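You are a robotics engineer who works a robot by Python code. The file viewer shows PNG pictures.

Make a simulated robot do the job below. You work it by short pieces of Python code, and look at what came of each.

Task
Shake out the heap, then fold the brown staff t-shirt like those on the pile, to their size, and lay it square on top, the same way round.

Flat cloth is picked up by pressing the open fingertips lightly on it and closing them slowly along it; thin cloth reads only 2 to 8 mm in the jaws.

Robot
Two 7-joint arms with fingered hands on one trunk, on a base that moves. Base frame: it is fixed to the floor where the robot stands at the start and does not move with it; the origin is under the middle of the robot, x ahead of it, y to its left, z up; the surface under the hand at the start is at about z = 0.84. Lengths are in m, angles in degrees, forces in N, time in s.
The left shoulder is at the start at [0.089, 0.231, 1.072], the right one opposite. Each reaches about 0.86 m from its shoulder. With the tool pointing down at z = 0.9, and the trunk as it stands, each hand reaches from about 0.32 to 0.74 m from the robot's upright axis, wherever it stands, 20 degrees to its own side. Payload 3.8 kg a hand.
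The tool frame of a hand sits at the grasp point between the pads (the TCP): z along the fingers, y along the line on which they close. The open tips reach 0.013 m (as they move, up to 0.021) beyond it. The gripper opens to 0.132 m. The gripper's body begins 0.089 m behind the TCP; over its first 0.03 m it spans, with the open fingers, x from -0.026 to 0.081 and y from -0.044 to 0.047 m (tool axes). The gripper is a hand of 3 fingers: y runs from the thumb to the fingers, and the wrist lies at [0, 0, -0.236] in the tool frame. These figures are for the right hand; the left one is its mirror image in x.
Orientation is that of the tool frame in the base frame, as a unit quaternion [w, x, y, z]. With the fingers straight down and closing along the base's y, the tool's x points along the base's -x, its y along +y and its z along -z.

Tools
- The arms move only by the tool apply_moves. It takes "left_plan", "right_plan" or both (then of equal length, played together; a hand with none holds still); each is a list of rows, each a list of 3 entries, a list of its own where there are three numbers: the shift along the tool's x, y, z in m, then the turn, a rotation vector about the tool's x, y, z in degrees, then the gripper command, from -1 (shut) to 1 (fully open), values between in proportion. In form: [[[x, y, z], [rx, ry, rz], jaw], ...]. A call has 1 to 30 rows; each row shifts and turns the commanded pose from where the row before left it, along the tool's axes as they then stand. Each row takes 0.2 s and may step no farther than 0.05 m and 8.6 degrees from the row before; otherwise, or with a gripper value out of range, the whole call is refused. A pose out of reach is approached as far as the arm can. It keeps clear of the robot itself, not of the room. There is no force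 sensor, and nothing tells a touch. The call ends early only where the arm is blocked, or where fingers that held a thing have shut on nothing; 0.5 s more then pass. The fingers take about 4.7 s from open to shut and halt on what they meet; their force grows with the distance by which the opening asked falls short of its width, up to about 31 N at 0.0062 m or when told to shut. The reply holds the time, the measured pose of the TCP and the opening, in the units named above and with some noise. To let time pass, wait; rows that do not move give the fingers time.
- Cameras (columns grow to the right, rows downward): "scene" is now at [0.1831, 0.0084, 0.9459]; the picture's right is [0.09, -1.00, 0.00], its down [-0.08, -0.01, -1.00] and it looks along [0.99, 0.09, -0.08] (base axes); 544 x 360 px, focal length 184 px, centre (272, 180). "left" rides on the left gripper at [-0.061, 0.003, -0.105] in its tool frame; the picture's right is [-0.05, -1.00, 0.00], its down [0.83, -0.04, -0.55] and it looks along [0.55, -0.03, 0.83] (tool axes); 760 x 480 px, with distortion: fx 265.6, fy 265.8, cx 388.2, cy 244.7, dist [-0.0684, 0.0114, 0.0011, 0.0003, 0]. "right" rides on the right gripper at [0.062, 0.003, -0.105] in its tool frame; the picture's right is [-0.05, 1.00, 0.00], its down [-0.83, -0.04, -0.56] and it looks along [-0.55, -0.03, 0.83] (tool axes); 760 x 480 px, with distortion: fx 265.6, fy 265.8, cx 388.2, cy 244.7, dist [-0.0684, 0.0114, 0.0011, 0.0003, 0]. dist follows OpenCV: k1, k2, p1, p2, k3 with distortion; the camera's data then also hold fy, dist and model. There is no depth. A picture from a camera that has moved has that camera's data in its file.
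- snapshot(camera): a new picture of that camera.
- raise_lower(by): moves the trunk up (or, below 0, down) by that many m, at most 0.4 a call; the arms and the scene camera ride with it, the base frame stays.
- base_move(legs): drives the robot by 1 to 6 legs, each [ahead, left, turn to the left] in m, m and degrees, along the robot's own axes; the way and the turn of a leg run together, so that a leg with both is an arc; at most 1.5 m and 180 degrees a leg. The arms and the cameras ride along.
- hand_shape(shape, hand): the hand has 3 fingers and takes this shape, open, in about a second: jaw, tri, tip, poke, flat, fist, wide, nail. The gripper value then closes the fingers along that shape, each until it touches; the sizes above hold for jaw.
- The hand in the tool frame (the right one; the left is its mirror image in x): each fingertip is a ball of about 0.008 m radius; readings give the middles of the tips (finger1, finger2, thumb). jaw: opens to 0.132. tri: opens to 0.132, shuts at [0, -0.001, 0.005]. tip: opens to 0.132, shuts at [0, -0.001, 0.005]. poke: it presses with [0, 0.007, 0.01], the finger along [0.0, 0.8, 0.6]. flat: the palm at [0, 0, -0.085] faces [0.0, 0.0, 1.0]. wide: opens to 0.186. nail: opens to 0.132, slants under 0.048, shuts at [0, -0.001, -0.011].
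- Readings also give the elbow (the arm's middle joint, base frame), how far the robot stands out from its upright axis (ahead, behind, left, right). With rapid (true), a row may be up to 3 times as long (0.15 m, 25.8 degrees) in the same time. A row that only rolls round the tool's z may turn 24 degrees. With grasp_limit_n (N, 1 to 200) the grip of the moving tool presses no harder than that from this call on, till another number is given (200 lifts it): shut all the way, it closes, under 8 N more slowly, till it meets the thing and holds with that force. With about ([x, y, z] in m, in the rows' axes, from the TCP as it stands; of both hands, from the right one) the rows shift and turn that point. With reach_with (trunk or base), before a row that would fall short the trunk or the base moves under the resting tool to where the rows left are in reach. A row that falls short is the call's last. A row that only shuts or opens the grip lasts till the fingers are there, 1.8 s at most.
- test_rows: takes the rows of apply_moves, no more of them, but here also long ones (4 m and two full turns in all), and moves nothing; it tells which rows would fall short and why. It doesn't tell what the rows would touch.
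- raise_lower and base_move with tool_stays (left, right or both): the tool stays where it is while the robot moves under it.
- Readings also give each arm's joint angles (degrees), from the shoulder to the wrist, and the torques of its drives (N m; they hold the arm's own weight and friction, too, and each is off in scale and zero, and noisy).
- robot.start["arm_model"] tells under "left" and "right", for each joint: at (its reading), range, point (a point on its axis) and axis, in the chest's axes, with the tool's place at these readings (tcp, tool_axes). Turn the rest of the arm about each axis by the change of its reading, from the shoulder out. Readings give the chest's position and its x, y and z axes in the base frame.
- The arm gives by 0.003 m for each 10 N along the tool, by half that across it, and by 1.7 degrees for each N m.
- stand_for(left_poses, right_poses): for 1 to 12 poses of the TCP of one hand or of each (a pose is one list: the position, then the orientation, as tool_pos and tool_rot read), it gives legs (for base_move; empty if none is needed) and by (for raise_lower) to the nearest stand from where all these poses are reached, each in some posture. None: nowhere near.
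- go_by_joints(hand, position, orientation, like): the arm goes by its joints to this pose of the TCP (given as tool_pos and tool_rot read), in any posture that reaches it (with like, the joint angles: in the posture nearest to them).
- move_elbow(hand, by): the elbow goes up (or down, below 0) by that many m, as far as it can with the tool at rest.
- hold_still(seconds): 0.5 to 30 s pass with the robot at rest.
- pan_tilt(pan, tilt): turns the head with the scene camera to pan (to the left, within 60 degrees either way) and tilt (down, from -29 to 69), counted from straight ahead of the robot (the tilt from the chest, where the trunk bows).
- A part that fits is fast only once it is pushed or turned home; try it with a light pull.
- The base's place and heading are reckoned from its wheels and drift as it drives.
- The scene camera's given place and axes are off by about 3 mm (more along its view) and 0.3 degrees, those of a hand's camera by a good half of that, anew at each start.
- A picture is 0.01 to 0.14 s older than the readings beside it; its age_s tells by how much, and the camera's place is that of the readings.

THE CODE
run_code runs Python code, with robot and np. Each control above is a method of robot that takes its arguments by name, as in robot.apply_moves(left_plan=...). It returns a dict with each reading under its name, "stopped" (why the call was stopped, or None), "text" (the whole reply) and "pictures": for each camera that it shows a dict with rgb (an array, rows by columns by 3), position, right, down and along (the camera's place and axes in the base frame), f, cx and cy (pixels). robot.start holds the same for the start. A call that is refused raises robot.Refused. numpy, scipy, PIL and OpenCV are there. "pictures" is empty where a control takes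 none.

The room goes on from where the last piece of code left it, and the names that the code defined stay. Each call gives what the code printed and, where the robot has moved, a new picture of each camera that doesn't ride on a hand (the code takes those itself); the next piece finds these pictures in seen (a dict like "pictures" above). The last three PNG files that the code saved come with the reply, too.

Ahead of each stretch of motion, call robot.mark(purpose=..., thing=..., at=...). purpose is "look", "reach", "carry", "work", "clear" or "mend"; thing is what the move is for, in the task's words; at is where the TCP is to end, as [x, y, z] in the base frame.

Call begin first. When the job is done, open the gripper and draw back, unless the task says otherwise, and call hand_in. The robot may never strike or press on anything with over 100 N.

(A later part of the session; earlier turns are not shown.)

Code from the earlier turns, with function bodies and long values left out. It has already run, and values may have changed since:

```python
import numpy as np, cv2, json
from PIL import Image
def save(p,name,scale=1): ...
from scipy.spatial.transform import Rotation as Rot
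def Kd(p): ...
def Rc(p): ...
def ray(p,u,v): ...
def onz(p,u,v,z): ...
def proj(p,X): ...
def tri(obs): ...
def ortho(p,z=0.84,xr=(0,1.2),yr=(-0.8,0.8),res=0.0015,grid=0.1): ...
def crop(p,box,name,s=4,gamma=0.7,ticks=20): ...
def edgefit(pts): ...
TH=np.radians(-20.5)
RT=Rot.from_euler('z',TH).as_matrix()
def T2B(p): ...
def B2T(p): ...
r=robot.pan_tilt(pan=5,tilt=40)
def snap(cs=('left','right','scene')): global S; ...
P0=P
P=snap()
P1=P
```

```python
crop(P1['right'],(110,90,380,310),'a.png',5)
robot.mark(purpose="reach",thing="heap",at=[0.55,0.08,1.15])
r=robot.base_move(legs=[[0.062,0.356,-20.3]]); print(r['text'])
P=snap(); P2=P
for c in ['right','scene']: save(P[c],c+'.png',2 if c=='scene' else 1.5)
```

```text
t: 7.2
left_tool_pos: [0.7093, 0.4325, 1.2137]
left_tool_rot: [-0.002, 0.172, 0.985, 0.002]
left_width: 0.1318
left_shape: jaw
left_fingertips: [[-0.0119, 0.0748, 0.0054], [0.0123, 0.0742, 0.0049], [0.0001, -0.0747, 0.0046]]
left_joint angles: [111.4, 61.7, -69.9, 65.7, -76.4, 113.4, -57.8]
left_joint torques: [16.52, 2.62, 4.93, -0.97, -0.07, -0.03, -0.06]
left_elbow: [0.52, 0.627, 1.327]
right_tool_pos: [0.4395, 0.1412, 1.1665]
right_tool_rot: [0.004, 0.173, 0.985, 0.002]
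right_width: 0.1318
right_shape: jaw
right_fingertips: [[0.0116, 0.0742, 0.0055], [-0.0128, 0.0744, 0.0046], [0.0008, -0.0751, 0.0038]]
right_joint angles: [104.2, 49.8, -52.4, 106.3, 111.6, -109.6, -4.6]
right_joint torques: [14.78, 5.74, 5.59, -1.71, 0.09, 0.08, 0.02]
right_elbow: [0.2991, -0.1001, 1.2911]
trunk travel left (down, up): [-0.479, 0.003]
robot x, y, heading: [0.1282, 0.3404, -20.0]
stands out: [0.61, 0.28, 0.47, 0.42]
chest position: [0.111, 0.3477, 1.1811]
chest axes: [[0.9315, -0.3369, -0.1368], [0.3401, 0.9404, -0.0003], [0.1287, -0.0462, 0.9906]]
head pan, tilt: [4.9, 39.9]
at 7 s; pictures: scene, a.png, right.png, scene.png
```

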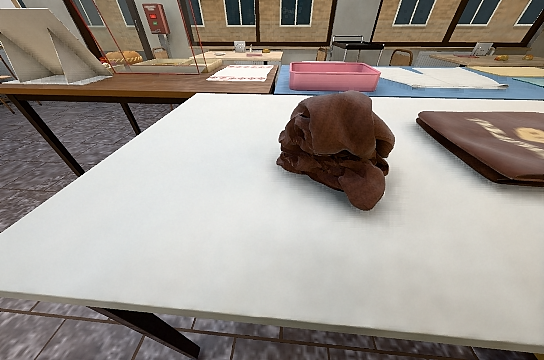

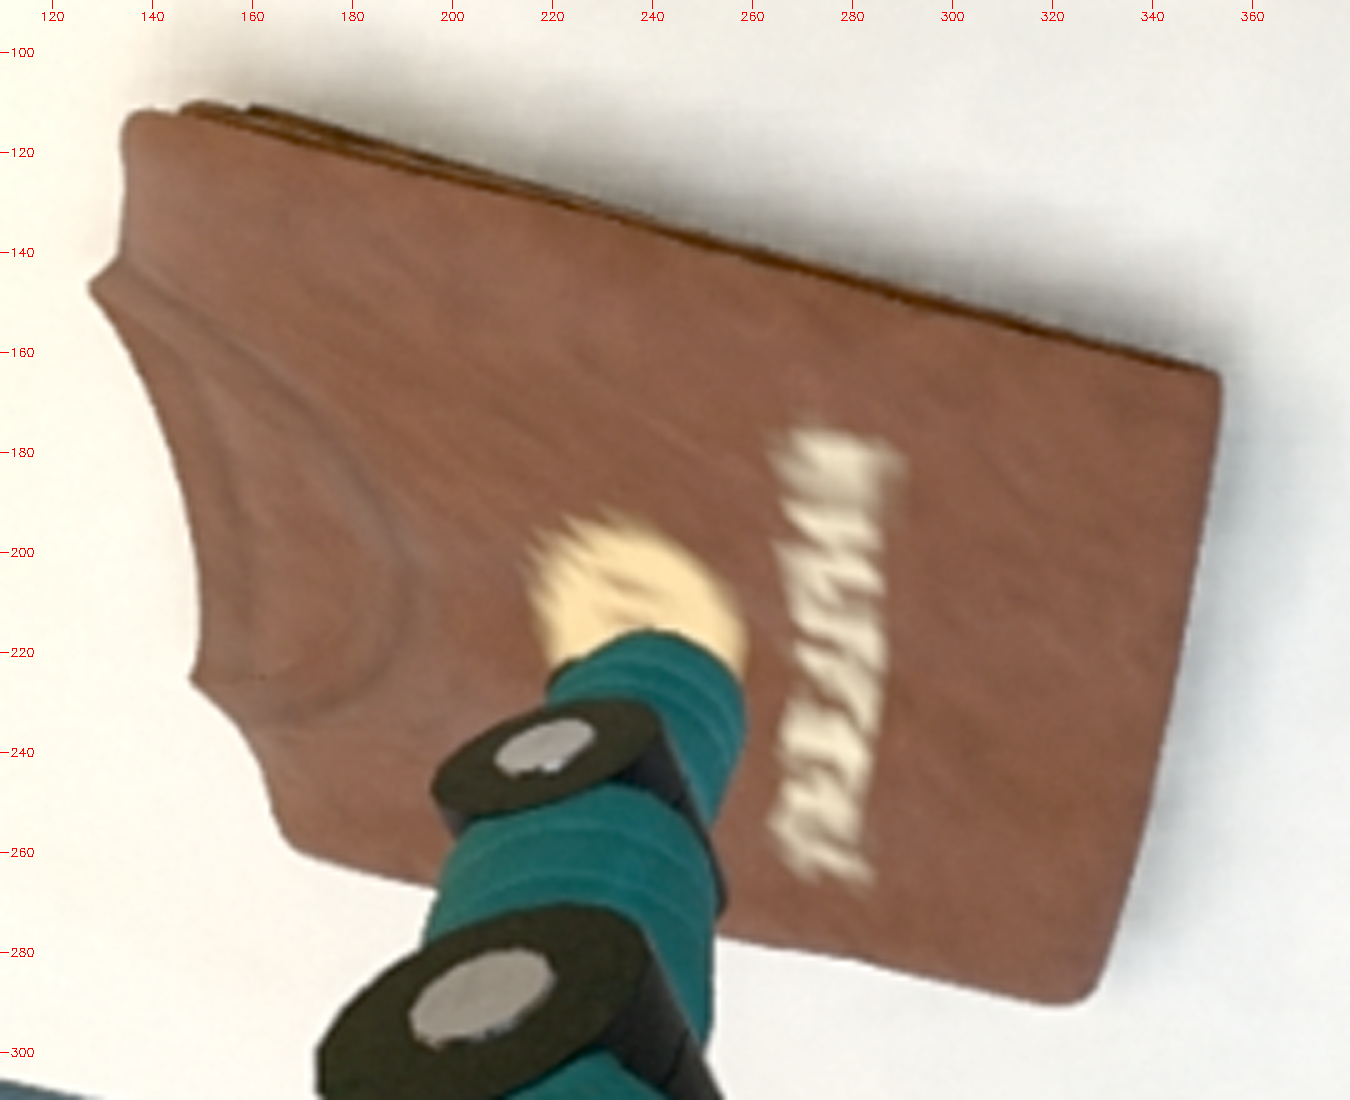

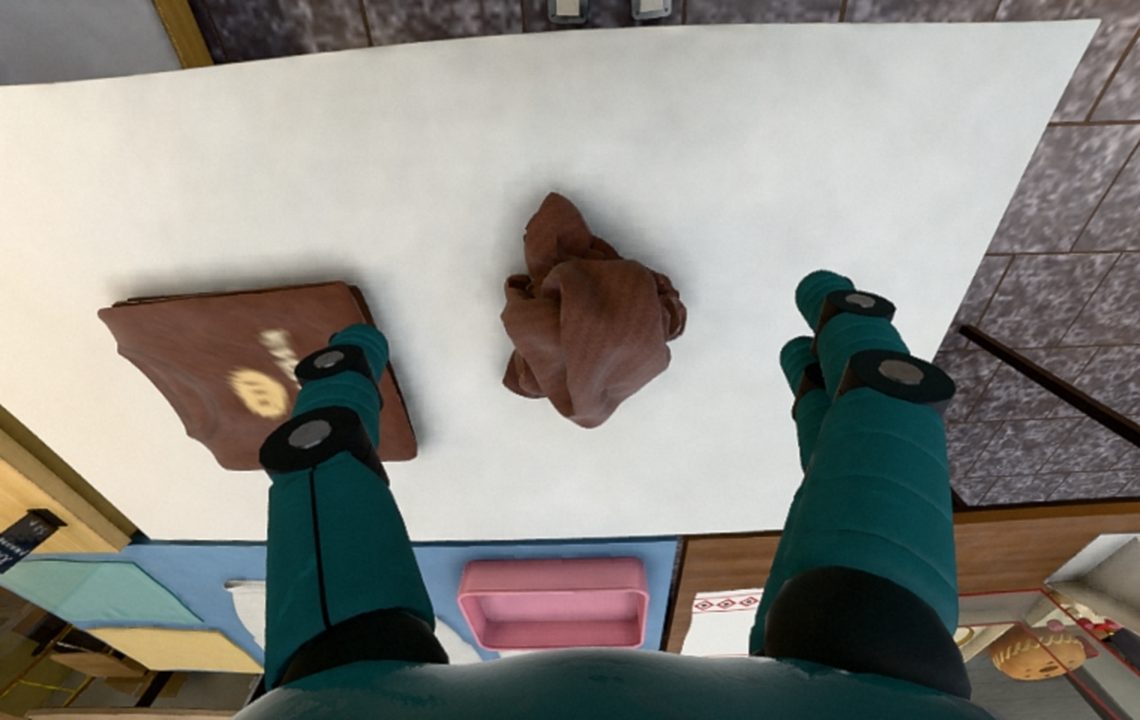

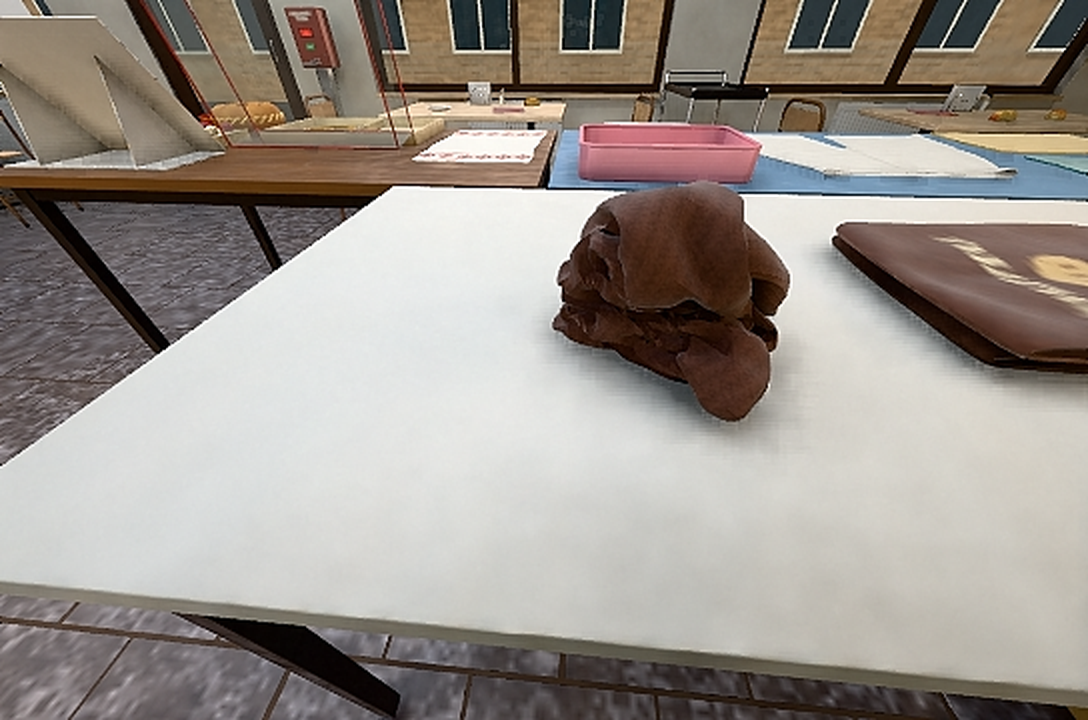

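```python
def toT(p):
    q=dict(p)
    for k in ('position','right','down','along'): q[k]=B2T(p[k])
    return q
for PP in (P0,P1,P2):
    for c in PP:
        if 'T' not in PP[c]: PP[c]=toT(PP[c]); PP[c]['T']=1
HIST=[]
def snap(cs=('left','right','scene')):
    global S
    out={}
    for c in cs:
        S=robot.snapshot(camera=c); out[c]=toT(S['pictures'][c]); out[c]['T']=1
    HIST.append(out)
    return out
def q2R(q): return Rot.from_quat([q[1],q[2],q[3],q[0]]).as_matrix()
def R2q(R):
    q=Rot.from_matrix(R).as_quat(); return [float(q[3]),float(q[0]),float(q[1]),float(q[2])]
def pose(h,s=None):
    s=s or S
    return B2T(s[h+'_tool_pos']), RT.T@q2R(s[h+'_tool_rot'])
def status(s=None):
    s=s or S
    for h in ('left','right'):
        p,R=pose(h,s); print(h,p.round(4),'z',R[:,2].round(2),'y',R[:,1].round(2),'w',s[h+'_width'],'j',s[h+'_joint angles'],'elb',B2T(s[h+'_elbow']).round(2))
    b=s['robot x, y, heading']; print('t',s['t'],'base',B2T([b[0],b[1],0])[:2].round(3),round(b[2]+20.5,1),'chest',B2T(s['chest position']).round(3),'trunk',s['trunk travel left (down, up)'],'stopped',s['stopped'])
status()
P=P2
def mosaic(items,name):
    ims=[]
    for p,box,s in items:
        crop(p,box,'_t.png',s); ims.append(np.array(Image.open('_t.png')))
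    H=max(i.shape[0] for i in ims)
    Image.fromarray(np.hstack([np.pad(i,((0,H-i.shape[0]),(0,4),(0,0))) for i in ims])).save(name)
    import os; os.remove('_t.png')
mosaic([(P2['scene'],(265,80,405,220),5),(P1['scene'],(185,65,325,195),5)],'a.png')
mosaic([(P2['right'],(320,115,470,295),5),(P1['right'],(400,150,560,315),5)],'b.png')
save(P2['left'],'left.png',1.5)
```

```text
Traceback (most recent call last):
  File "code7", line 28, in <module>
    status()
    ~~~~~~^^
  File "code7", line 26, in status
    p,R=pose(h,s); print(h,p.round(4),'z',R[:,2].round(2),'y',R[:,1].round(2),'w',s[h+'_width'],'j',s[h+'_joint angles'],'elb',B2T(s[h+'_elbow']).round(2))
        ~~~~^^^^^
  File "code7", line 22, in pose
    return B2T(s[h+'_tool_pos']), RT.T@q2R(s[h+'_tool_rot'])
               ~^^^^^^^^^^^^^^^
KeyError: 'left_tool_pos'
at 7 s; pictures: none, as the robot has not moved
```

```python
print(S.keys())
S=r
def snap(cs=('left','right','scene')):
    out={}
    for c in cs:
        s=robot.snapshot(camera=c); out[c]=toT(s['pictures'][c]); out[c]['T']=1
    HIST.append(out)
    return out
status()
P=P2
def crop_(p,box,s=4,gamma=0.7,ticks=20):
    a=p['rgb'][box[1]:box[3],box[0]:box[2]]
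    a=(255*(a/255.)**gamma).astype(np.uint8)
    a=cv2.resize(a,None,fx=s,fy=s,interpolation=cv2.INTER_CUBIC)
    if ticks:
        for u in range((box[0]//ticks+1)*ticks,box[2],ticks):
            c=int((u-box[0]+0.5)*s); cv2.line(a,(c,0),(c,8),(255,0,0),1); cv2.putText(a,str(u),(c-12,20),0,0.4,(255,0,0),1)
        for v in range((box[1]//ticks+1)*ticks,box[3],ticks):
            c=int((v-box[1]+0.5)*s); cv2.line(a,(0,c),(8,c),(255,0,0),1); cv2.putText(a,str(v),(10,c+4),0,0.4,(255,0,0),1)
    return a
def hcat(ims,name):
    H=max(i.shape[0] for i in ims)
    Image.fromarray(np.hstack([np.pad(i,((0,H-i.shape[0]),(0,4),(0,0))) for i in ims])).save(name)
def mosaic(items,name,gamma=0.7): hcat([crop_(p,box,s,gamma) for p,box,s in items],name)
mosaic([(P2['scene'],(265,80,405,220),5),(P1['scene'],(185,65,325,195),5)],'a.png',0.6)
mosaic([(P2['right'],(320,115,470,295),5),(P1['right'],(400,150,560,315),5)],'b.png')
save(P2['left'],'left.png',1.5)
```

```text
dict_keys(['stopped', 'text', 'taken', 'pictures'])
left [0.5129 0.6535 1.2137] z [-0.  0. -1.] y [-0.01  1.    0.  ] w 0.1318 j [111.4, 61.7, -69.9, 65.7, -76.4, 113.4, -57.8] elb [0.27 0.77 1.33]
right [0.3622 0.2862 1.1665] z [ 0.01  0.01 -1.  ] y [-0.01  1.    0.01] w 0.1318 j [104.2, 49.8, -52.4, 106.3, 111.6, -109.6, -4.6] elb [0.32 0.01 1.29]
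t 7.2 base [0.001 0.364] 0.5 chest [-0.018  0.365  1.181] trunk [-0.479, 0.003] stopped None
at 7 s; pictures: a.png, b.png, left.png
```

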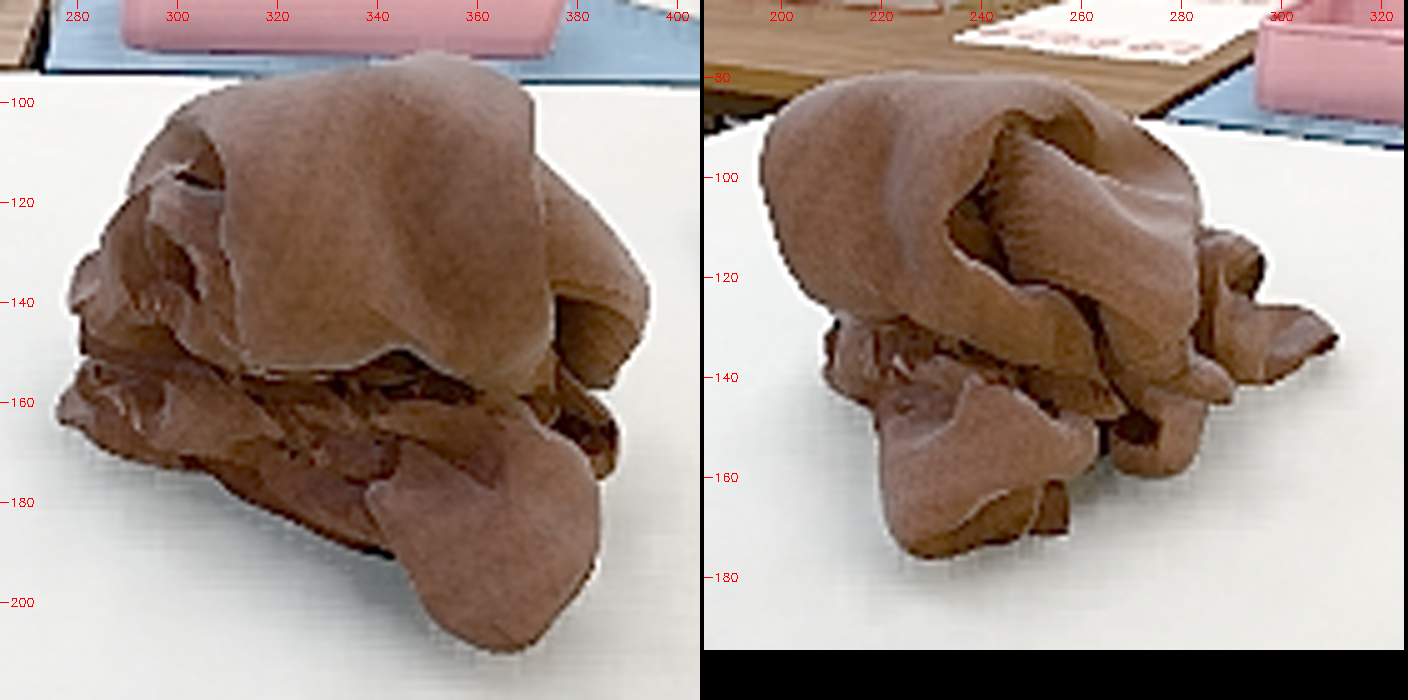

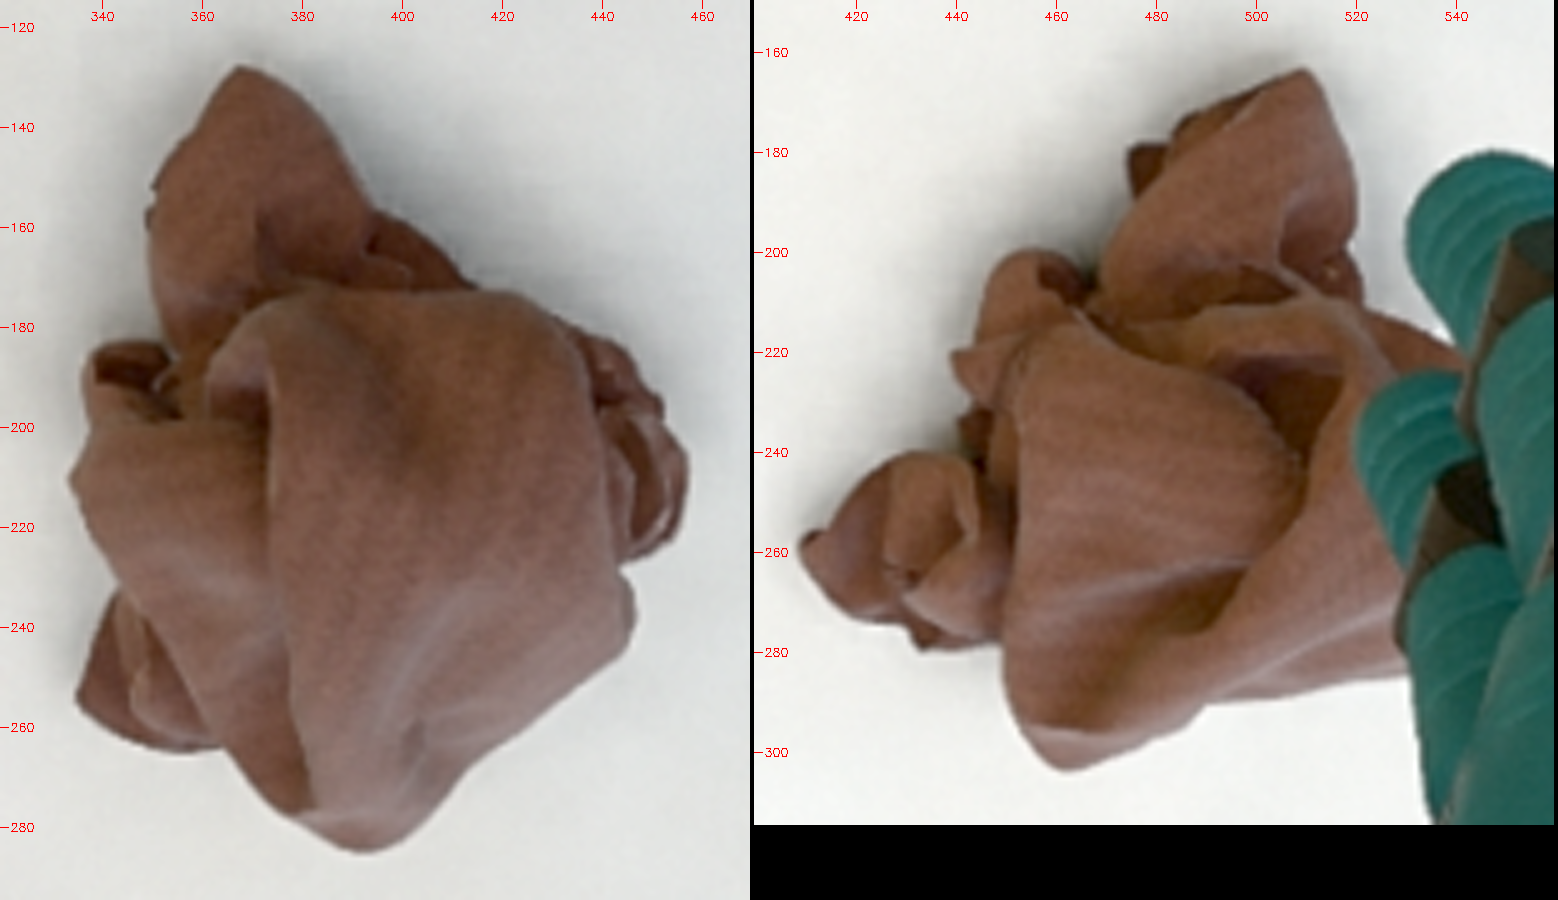

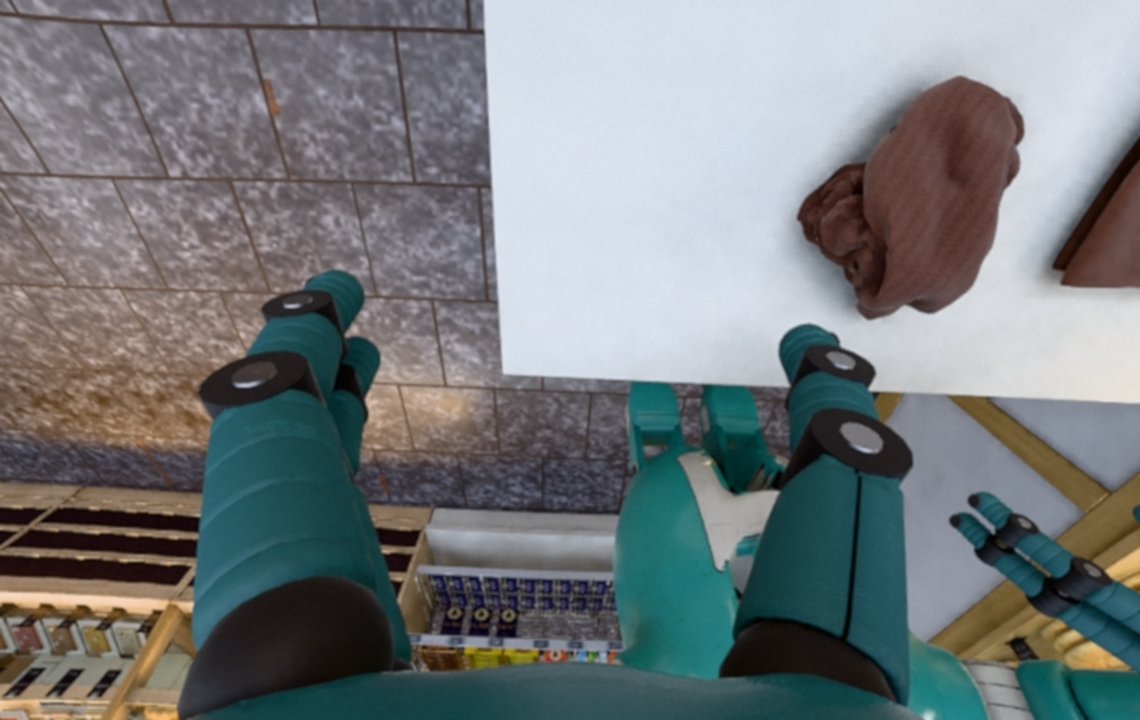

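```python
print('near tip',tri([(P1['scene'],229,174),(P1['right'],509,164)]))
print('near tip now',onz(P2['right'],367,128,0.85),tri([(P2['scene'],366,209),(P2['right'],367,128)]))
print('near top',tri([(P1['scene'],240,142),(P1['right'],505,200)]),tri([(P2['scene'],339,177),(P2['right'],393,162)]))
print('far tip',tri([(P1['scene'],311,132),(P1['right'],409,258)]),onz(P2['right'],335,254,.85))
print('far roll',tri([(P1['scene'],291,111),(P1['right'],432,250)]))
print('mid roll',tri([(P1['scene'],276,152),(P1['right'],455,205)]))
print('top',tri([(P2['scene'],352,90),(P2['right'],385,250)]))
def oT(p,z=0.84,ar=(0.15,1.05),br=(-0.4,0.85),res=0.001,grid=0.1,gamma=0.75):
    im=ortho(p,z,ar,br,res,grid); return (255*(im/255.)**gamma).astype(np.uint8)
hcat([oT(P1['right'],0.86,(0.3,0.75),(0.05,0.5),0.0006,0.05),oT(P2['right'],0.86,(0.3,0.75),(0.05,0.5),0.0006,0.05)],'a.png')
AM=robot.start['arm_model']
def fk_chest(h,q):
    m=AM[h]; R=np.eye(3); t=np.zeros(3); pts=[];axs=[]
    for i in range(7):
        a=np.array(m['axis'][i]);a=a/np.linalg.norm(a); p=np.array(m['point'][i])
        pts.append(R@p+t); axs.append(R@a)
        Ri=Rot.from_rotvec(a*np.radians(q[i]-m['at'][i])).as_matrix()
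        t=t+R@(p-Ri@p); R=R@Ri
    return R@np.array(m['tcp'])+t, R@np.array(m['tool_axes']).T, np.array(pts), np.array(axs)
def chestT(s=None):
    s=s or S
    return B2T(s['chest position']), RT.T@np.array(s['chest axes']).T
for h in ('left','right'):
    p,R,_,_=fk_chest(h,S[h+'_joint angles']); c,C=chestT(); print(c+C@p,(C@R).round(2),pose(h))
```

```text
near tip (array([0.37525906, 0.25524417, 0.85035844]), [0.0032856856405800226, 0.0032856856405798006])
near tip now [0.37527664 0.25696598 0.85      ] (array([0.37574186, 0.25747878, 0.84948361]), [0.0006665020002346124, 0.0006665020002346956])
near top (array([0.42173558, 0.257773  , 0.89005719]), [0.003698958513739749, 0.00369895851373986]) (array([0.4220885 , 0.29283007, 0.86878778]), [0.0010878832260224037, 0.0010878832260223987])
far tip (array([0.60161176, 0.16936015, 0.84884806]), [7.126881190782353e-05, 7.126881190781627e-05]) [0.6037717  0.17479446 0.85      ]
far roll (array([0.52652466, 0.18761804, 0.91813074]), [0.010373485069913233, 0.010373485069913316])
mid roll (array([0.46504212, 0.20235785, 0.8584244 ]), [0.000326835282993475, 0.0003268352829934991])
top (array([0.51303453, 0.27847126, 0.97149223]), [0.0007874129683376689, 0.0007874129683377026])
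[0.513052   0.65339678 1.2129936 ] [[-1.   -0.01 -0.  ]
 [-0.01  1.    0.  ]
 [ 0.    0.   -1.  ]] (array([0.51291689, 0.65351282, 1.2137    ]), array([[-0.99991672, -0.01203213, -0.00466767],
       [-0.01204711,  0.99992232,  0.00319663],
       [ 0.00462885,  0.0032526 , -0.999984  ]]))
[0.36207583 0.28638967 1.16620775] [[-1.   -0.01  0.01]
 [-0.01  1.    0.01]
 [-0.01  0.01 -1.  ]] (array([0.36221814, 0.28617426, 1.1665    ]), array([[-0.99992367, -0.01008878,  0.00713278],
       [-0.01005041,  0.99993494,  0.00539517],
       [-0.00718675,  0.00532307, -0.99996001]]))
at 7 s; pictures: a.png
```

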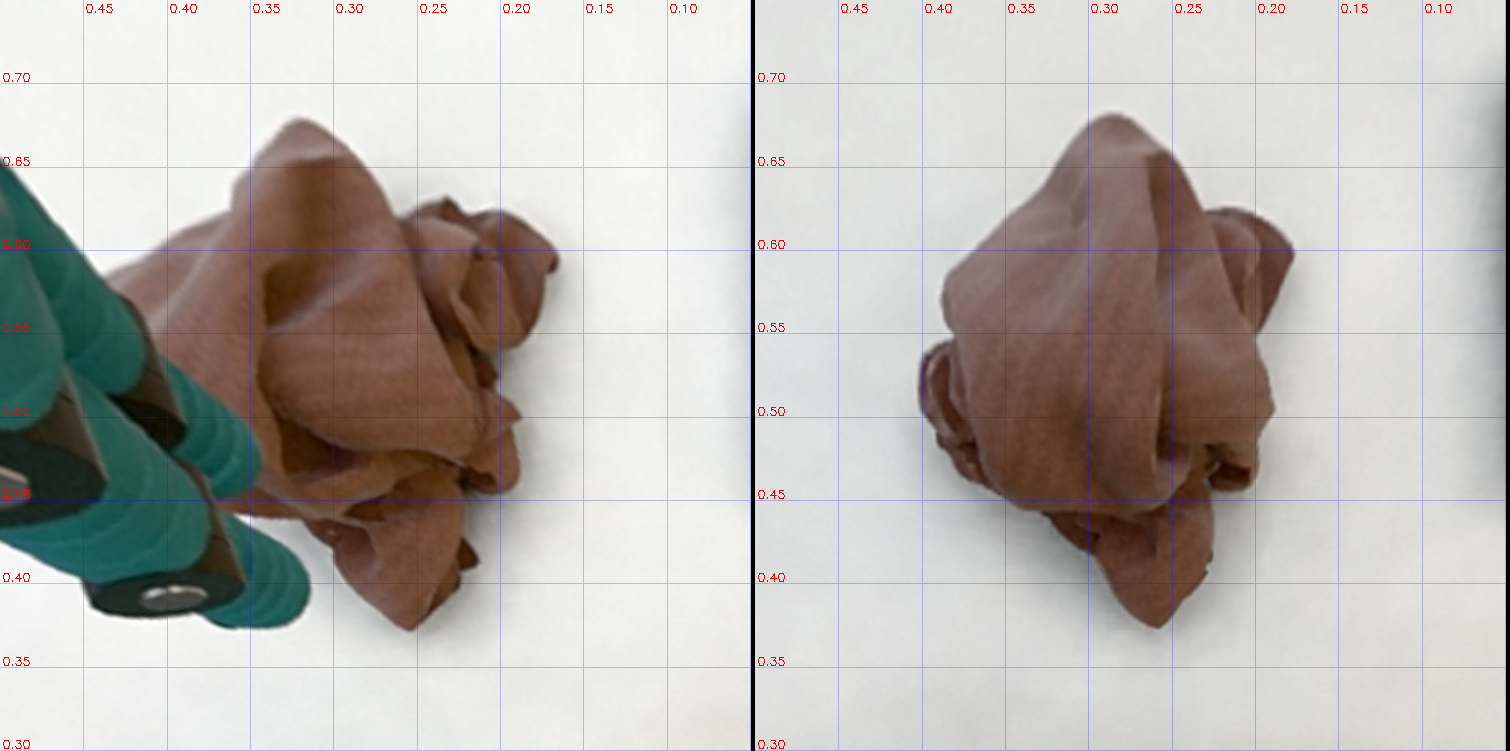

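```python
def corner(p,u,v,w=6):
    g=cv2.cvtColor(p['rgb'],cv2.COLOR_RGB2GRAY)
    c=cv2.cornerSubPix(g,np.array([[[u,v]]],np.float32),(w,w),(-1,-1),(3,50,1e-3))[0,0]; return (p,float(c[0]),float(c[1]))
obs=[corner(P0['left'],144,149),corner(P1['left'],198,132),corner(P2['left'],335,249),corner(P2['right'],733,13)]
print([o[1:] for o in obs]); print(tri(obs),tri(obs[:3]))
print(tri(obs+[(P1['scene'],3.5,155)]))

def ori(h,yaw=0,pitch=0,roll=0):
    # tool down, y along +b; yaw about vertical; pitch>0 swings fingers toward +a (before yaw) 
    R0=np.array([[-1,0,0],[0,1,0],[0,0,-1.]])
    return Rot.from_euler('z',yaw,degrees=True).as_matrix()@Rot.from_euler('y',-pitch,degrees=True).as_matrix()@R0@Rot.from_euler('z',roll,degrees=True).as_matrix()
def O(yaw=0,pitch=0,roll=0): return ori(None,yaw,pitch,roll)
def jw(w): return float(np.clip(w/0.066-1,-1,1))
JAW={'left':1.0,'right':1.0}
from scipy.interpolate import PchipInterpolator
from scipy.spatial.transform import Slerp
def path(h,wps,start=None):
    """wps: list of (n_rows,pos,R,jaw); None keeps. returns list of (pos,R,jaw) per row"""
    p,R=start[:2] if start else pose(h); j=start[2] if start and len(start)>2 else JAW[h]
    ts=[0];ps=[np.array(p)];Rs=[R];js=[j]
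    for n,pp,RR,jj in wps:
        ts.append(ts[-1]+n); ps.append(ps[-1] if pp is None else np.array(pp,float)); Rs.append(Rs[-1] if RR is None else RR); js.append(js[-1] if jj is None else jj)
    f=PchipInterpolator(ts,np.array(ps)) if len(ts)>2 else (lambda t: ps[0]+(ps[1]-ps[0])*t/ts[1])
    sl=Slerp(ts,Rot.from_matrix(np.array(Rs)))
    out=[]
    for t in range(1,ts[-1]+1):
        k=np.searchsorted(ts,t)
        out.append((np.array(f(t)),sl(t).as_matrix(),js[k]))
    return out
def rows(h,pl,start=None):
    p,R=start[:2] if start else pose(h); out=[]
    for pp,RR,j in pl:
        out.append([[float(x) for x in R.T@(pp-p)],[float(x) for x in Rot.from_matrix(R.T@RR).as_rotvec(degrees=True)],float(j)]); p,R=pp,RR
    return out
def rowmax(rw): return round(max(np.linalg.norm(r[0]) for r in rw),4),round(max(np.linalg.norm(r[1]) for r in rw),1)
def mkplans(L=None,R=None):
    pl={}
    if L is not None: pl['left']=path('left',L) if len(L[0])==4 else L
    if R is not None: pl['right']=path('right',R) if len(R[0])==4 else R
    n=max(len(v) for v in pl.values())
    for h in pl: pl[h]=pl[h]+[pl[h][-1]]*(n-len(pl[h]))
    return pl
def test(L=None,R=None,full=False):
    pl=mkplans(L,R); kw={}
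    for h in pl:
        print(h,len(pl[h]),rowmax(rows(h,pl[h])))
        k=int(np.ceil(len(pl[h])/30)); q=pl[h][::-1][::k][::-1]
        kw[h+'_plan']=rows(h,q)
    t=robot.test_rows(**kw); print(t['text']); return t
def go(L=None,R=None,quiet=False,**kw):
    global S
    pl=mkplans(L,R); rw={h:rows(h,pl[h]) for h in pl}; n=len(next(iter(rw.values())))
    for h in rw:
        m=rowmax(rw[h]); k=3 if kw.get('rapid') else 1
        assert m[0]<=0.05*k, (h,m)
    for i in range(0,n,30):
        S=robot.apply_moves(**{h+'_plan':rw[h][i:i+30] for h in rw},**kw)
        for h in rw: JAW[h]=rw[h][min(i+29,n-1)][2]
        if S['stopped']: break
    if not quiet or S['stopped']:
        status()
        ex=[l for l in S['text'].split('\n') if not any(l.startswith(k) for k in ('t:','left_','right_','trunk tr','robot x','stands','chest','head'))]
        if ex: print(ex)
    return S
def mark(purpose,thing,at): robot.mark(purpose=purpose,thing=thing,at=[round(float(x),3) for x in T2B(at)])
Lw=[(10,(0.40,0.36,1.02),O(-10,12),jw(0.095)),(5,(0.395,0.257,0.92),O(-10,12),None),(3,(0.402,0.257,0.862),None,None)]
Rw=[(10,(0.55,0.17,1.03),O(70,0),jw(0.105)),(5,(0.585,0.185,0.92),O(80,0),None),(3,(0.585,0.19,0.862),None,None)]
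t=test(Lw,Rw); print(t.keys())
```

```text
[(144.45266723632812, 149.15301513671875), (197.1466522216797, 131.0778045654297), (334.67608642578125, 249.05239868164062), (734.23046875, 12.375049591064453)]
(array([0.236607  , 0.75148464, 0.83998796]), [0.0038327390931326773, 0.003289200146544253, 0.004960356173931937, 0.00545395190273414]) (array([0.22684185, 0.75838975, 0.82636084]), [4.2598819087963275e-05, 0.0014635917321048372, 0.00149753499767917])
(array([0.23530715, 0.75338418, 0.83576057]), [0.0036827838365067573, 0.0034187085169847453, 0.004532088150849329, 0.006600399527110158, 0.003665484731280371])
left 18 (np.float64(0.0433), np.float64(1.6))
right 18 (np.float64(0.0343), np.float64(6.9))
every row is in reach
left fingertips at the last pose, as now bent (base frame): [[0.515, 0.157, 0.86], [0.495, 0.169, 0.855], [0.43, 0.034, 0.858]]
right fingertips at the last pose, as now bent (base frame): [[0.545, 0.0, 0.857], [0.557, 0.021, 0.857], [0.68, -0.065, 0.858]]
dict_keys(['stopped', 'text', 'every row is in reach', 'left fingertips at the last pose, as now bent (base frame)', 'right fingertips at the last pose, as now bent (base frame)', 'pictures'])
at 7 s; pictures: scene
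```

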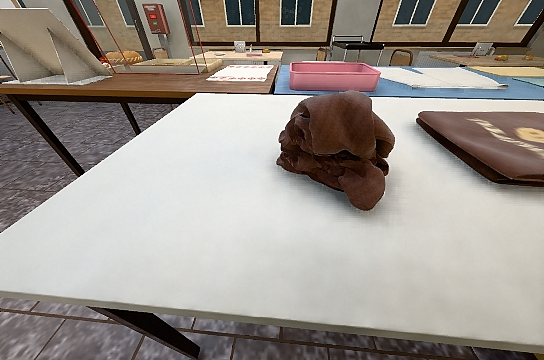

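```python
mark("reach","two ends of the heap",(0.395,0.257,0.93))
go([(10,(0.39,0.33,1.03),O(-10,12),jw(0.095)),(4,(0.387,0.257,0.93),None,None)],
   [(10,(0.55,0.17,1.03),O(70,0),jw(0.105)),(4,(0.585,0.185,0.93),O(80,0),None)])
print(S['left_fingertips'],S['right_fingertips'])
P=snap()
def overlay(p,pts,col=(255,0,0)):
    q=dict(p); q['rgb']=p['rgb'].copy()
    for u,v in proj(p,pts):
        if np.isfinite(u): cv2.drawMarker(q['rgb'],(int(round(u)),int(round(v))),col,0,7,1)
    return q
hcat([crop_(overlay(P['left'],[(0.402,0.257,0.862)]),(0,0,760,480),1,0.75,0),crop_(overlay(P['right'],[(0.585,0.19,0.862)]),(0,0,760,480),1,0.75,0)],'a.png')
```

```text
left [0.3877 0.2566 0.9305] z [ 0.21 -0.04 -0.98] y [ 0.17  0.98 -0.  ] w 0.0917 j [106.2, 18.4, -88.2, 95.1, -95.6, 73.6, -0.4] elb [0.34 0.55 1.24]
right [0.585  0.1852 0.9305] z [-0. -0. -1.] y [-0.98  0.18  0.  ] w 0.1045 j [87.6, 42.1, -72.4, 61.9, 89.4, -87.2, -131.8] elb [0.33 0.02 1.18]
t 10.4 base [0.001 0.364] 0.5 chest [-0.018  0.364  1.182] trunk [-0.479, 0.003] stopped None
["left joints allow a turn about the tool's z of: [170.0, -170.0]", "right joints allow a turn about the tool's z of: [300.0, -40.0]"]
[[-0.0121, 0.0556, 0.0047], [0.0119, 0.0556, 0.0048], [-0.0003, -0.0565, 0.0038]] [[0.0116, 0.0601, 0.0048], [-0.011, 0.0606, 0.0045], [0.0001, -0.0619, 0.0036]]
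at 10 s; pictures: scene, a.png
```

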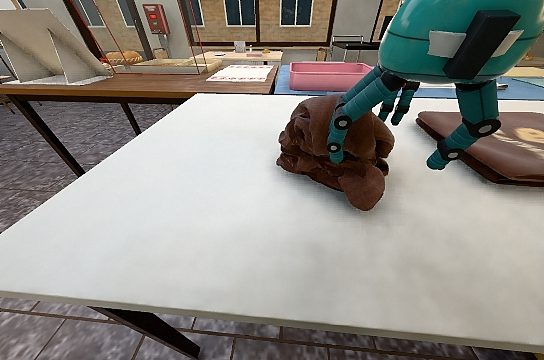

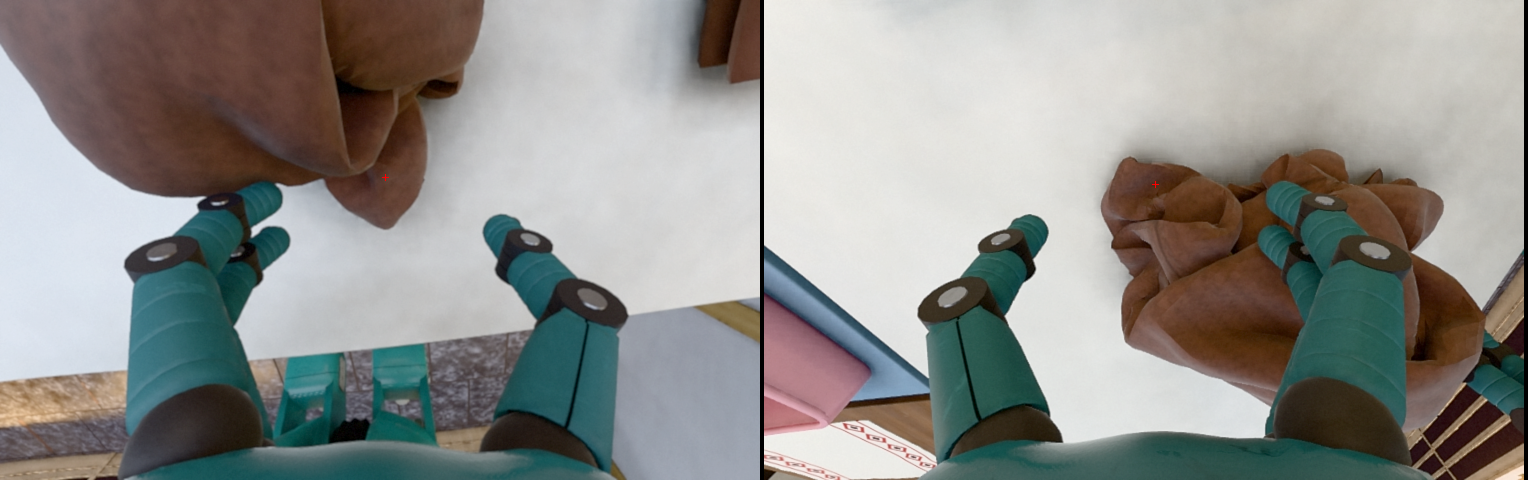

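```python
mark("reach","two ends of the heap",(0.40,0.257,0.86))
go([(3,(0.400,0.257,0.861),None,None)],[(3,(0.585,0.19,0.859),None,None)],quiet=True)
def grip(l=None,r=None,n=2,**kw):
    global S
    k={}
    z=[0.,0.,0.]
    if l is not None: k['left_plan']=[[z,z,l]]*n; JAW['left']=l
    if r is not None: k['right_plan']=[[z,z,r]]*n; JAW['right']=r
    S=robot.apply_moves(**k,**kw); status(); return S
grip(-1,-1,3)
print(S['left_fingertips'],S['right_fingertips'])
P=snap()
def both(name='a.png',s=1,g=0.75): hcat([crop_(P['left'],(0,0,760,480),s,g,0),crop_(P['right'],(0,0,760,480),s,g,0)],name)
both()
```

```text
left [0.3998 0.2576 0.86  ] z [ 0.21 -0.04 -0.98] y [ 0.17  0.98 -0.  ] w 0.0 j [100.8, 14.9, -94.1, 90.0, -101.0, 67.8, -1.1] elb [0.34 0.55 1.2 ]
right [0.5855 0.1895 0.8588] z [-0.  0. -1.] y [-0.98  0.18  0.  ] w 0.0 j [82.1, 37.9, -73.5, 58.0, 85.8, -81.2, -132.9] elb [0.33 0.04 1.14]
t 16.7 base [0.001 0.364] 0.5 chest [-0.018  0.364  1.181] trunk [-0.479, 0.003] stopped None
[[-0.0123, 0.0068, 0.0076], [0.0128, 0.0041, 0.0059], [-0.0003, -0.0098, 0.0048]] [[0.0119, 0.0018, 0.0044], [-0.0117, 0.0058, 0.0062], [0.0002, -0.0088, 0.0036]]
at 17 s; pictures: scene, a.png
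```

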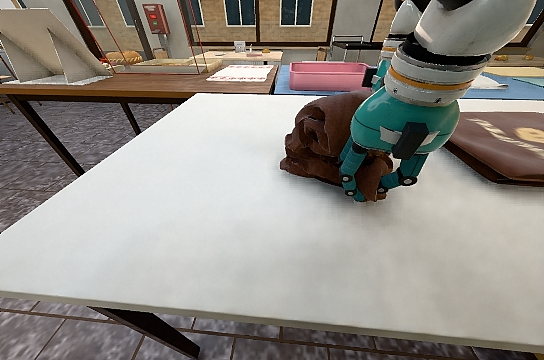

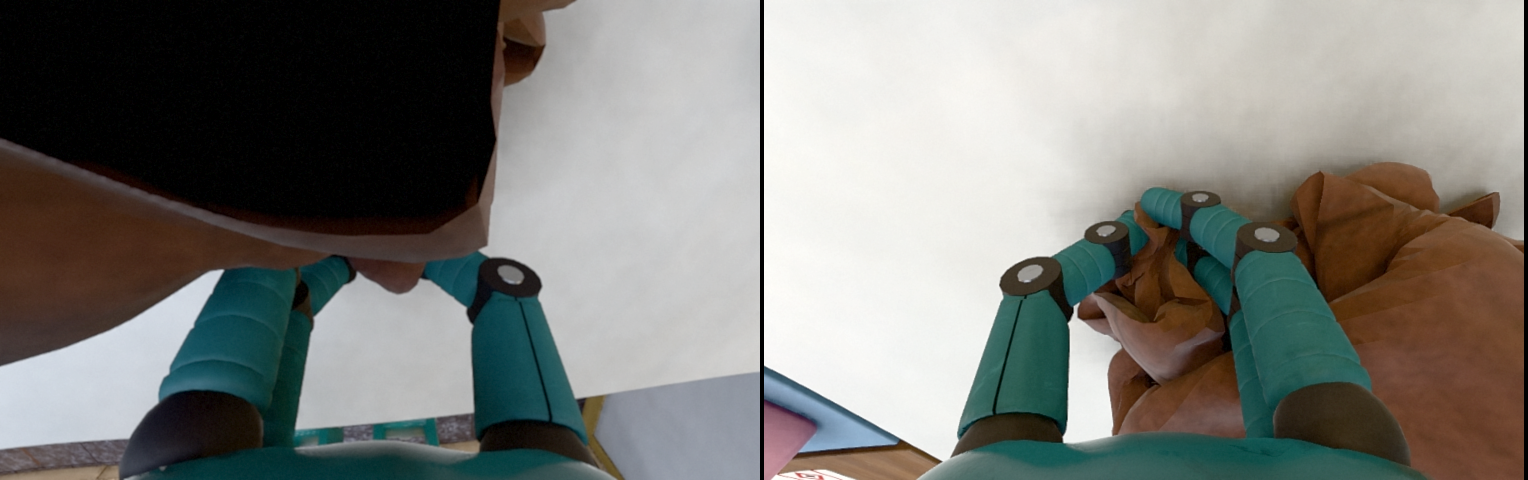

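```python
Lw=[(4,(0.41,0.29,0.99),None,None),(9,(0.52,0.53,1.28),O(-15,50),None)]
Rw=[(4,(0.58,0.19,0.99),O(70,5),None),(9,(0.54,0.19,1.28),O(20,50),None)]
t=test(Lw,Rw)
if 'every row is in reach' in t:
    mark("work","shake out the heap",(0.52,0.53,1.28))
    go(Lw,Rw)
    S=robot.pan_tilt(pan=0,tilt=-8)
    P=snap(); both(); save(P['scene'],'scene.png',2)
```

```text
left 13 (np.float64(0.0532), np.float64(4.3))
right 13 (np.float64(0.033), np.float64(7.4))
every row is in reach
left fingertips at the last pose, as now bent (base frame): [[0.687, 0.311, 1.286], [0.672, 0.318, 1.268], [0.669, 0.304, 1.279]]
right fingertips at the last pose, as now bent (base frame): [[0.568, -0.009, 1.268], [0.584, -0.005, 1.285], [0.575, -0.02, 1.277]]
Traceback (most recent call last):
  File "code13", line 7, in <module>
    go(Lw,Rw)
    ~~^^^^^^^
  File "code10", line 56, in go
    assert m[0]<=0.05*k, (h,m)
           ^^^^^^^^^^^^
AssertionError: ('left', (np.float64(0.0532), np.float64(4.3)))
at 21 s; pictures: scene
```

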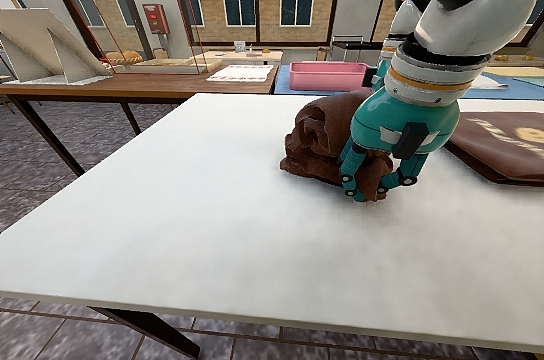

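```python
Lw=[(4,(0.41,0.29,0.99),None,None),(11,(0.52,0.53,1.28),O(-15,50),None)]
Rw=[(4,(0.58,0.19,0.99),O(70,5),None),(11,(0.54,0.19,1.28),O(20,50),None)]
mark("work","shake out the heap",(0.52,0.53,1.28))
go(Lw,Rw)
S=robot.pan_tilt(pan=0,tilt=-8)
P=snap(); both(); save(P['scene'],'scene.png',2)
```

```text
left [0.5201 0.528  1.2812] z [ 0.74 -0.2  -0.64] y [0.26 0.97 0.01] w 0.0 j [118.2, 76.8, -71.9, 111.9, -95.2, 70.3, -37.8] elb [0.2  0.82 1.35]
right [0.5394 0.1895 1.2795] z [ 0.72  0.27 -0.64] y [-0.35  0.94 -0.  ] w 0.0 j [99.7, 74.7, -49.7, 107.9, 82.7, -76.3, -49.1] elb [ 0.23 -0.1   1.3 ]
t 24.4 base [0.001 0.364] 0.5 chest [-0.018  0.364  1.181] trunk [-0.479, 0.003] stopped None
["left joints allow a turn about the tool's z of: [130.0, -210.0]", "right joints allow a turn about the tool's z of: [220.0, -120.0]"]
at 27 s; pictures: scene, a.png, scene.png
```

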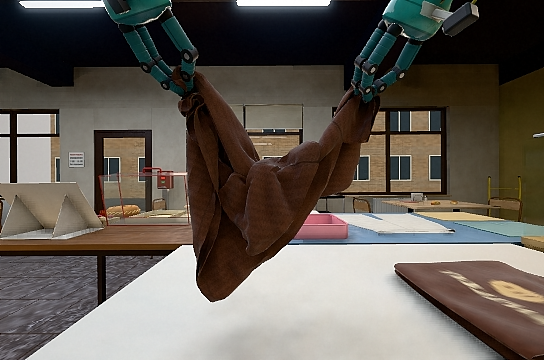

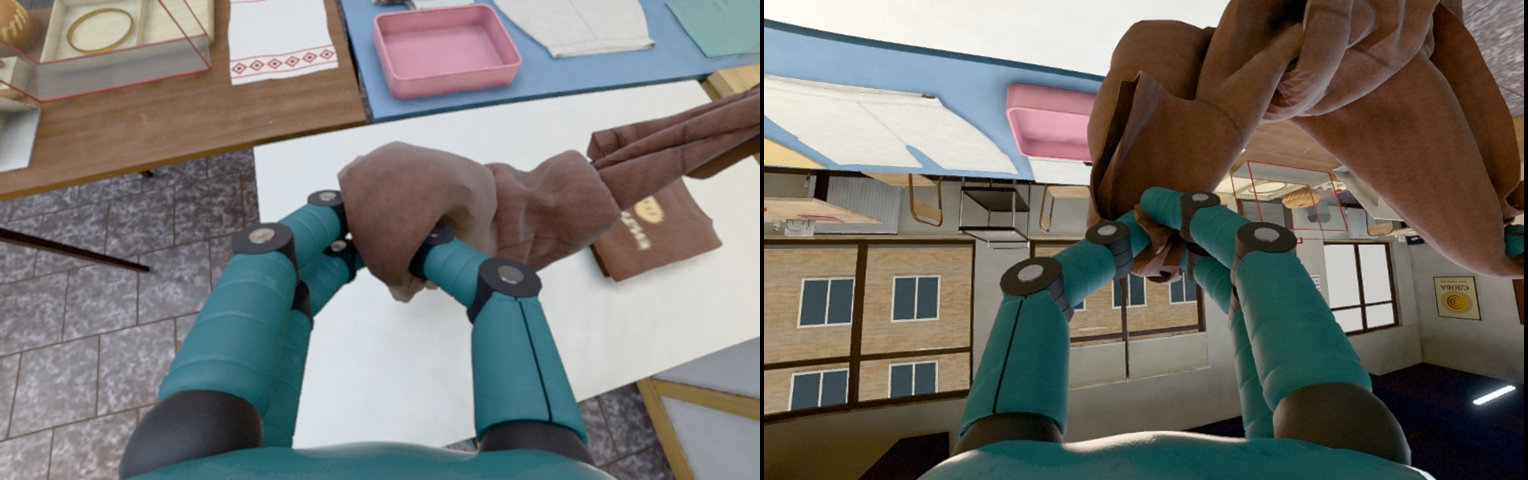

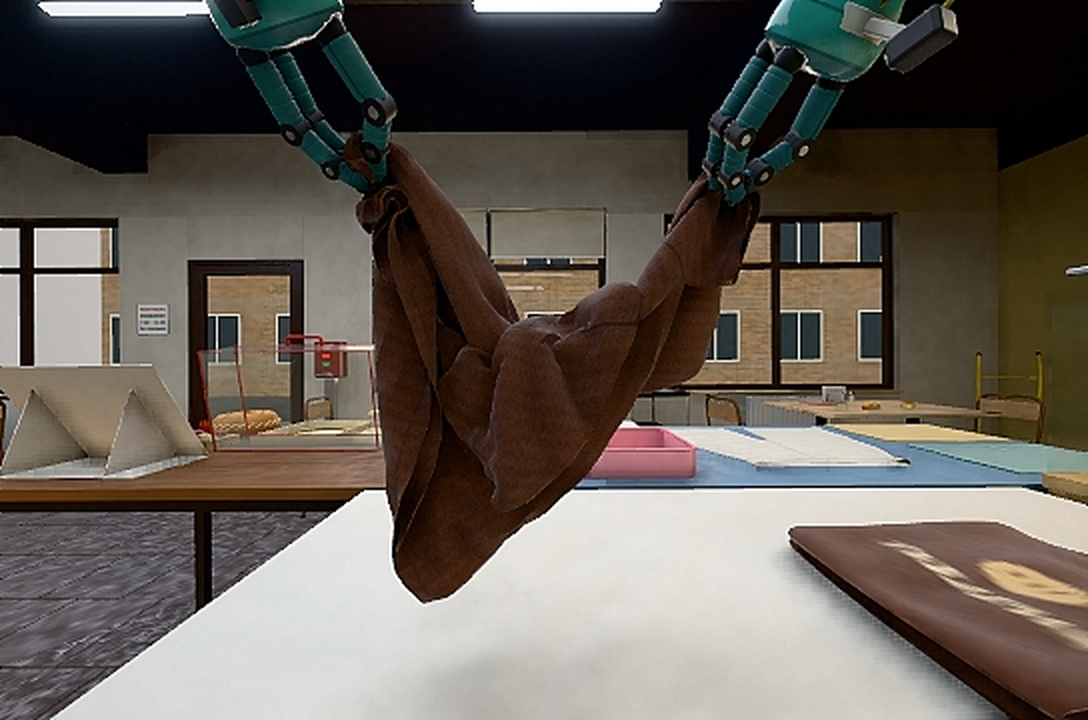

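```python
mosaic([(P['scene'],(160,55,395,310),5)],'a.png',0.55)
mosaic([(P['left'],(320,70,760,310),3)],'b.png',0.7)
mosaic([(P['right'],(300,0,760,300),3)],'c.png',0.6)
```

```text
at 27 s; pictures: a.png, b.png, c.png
```

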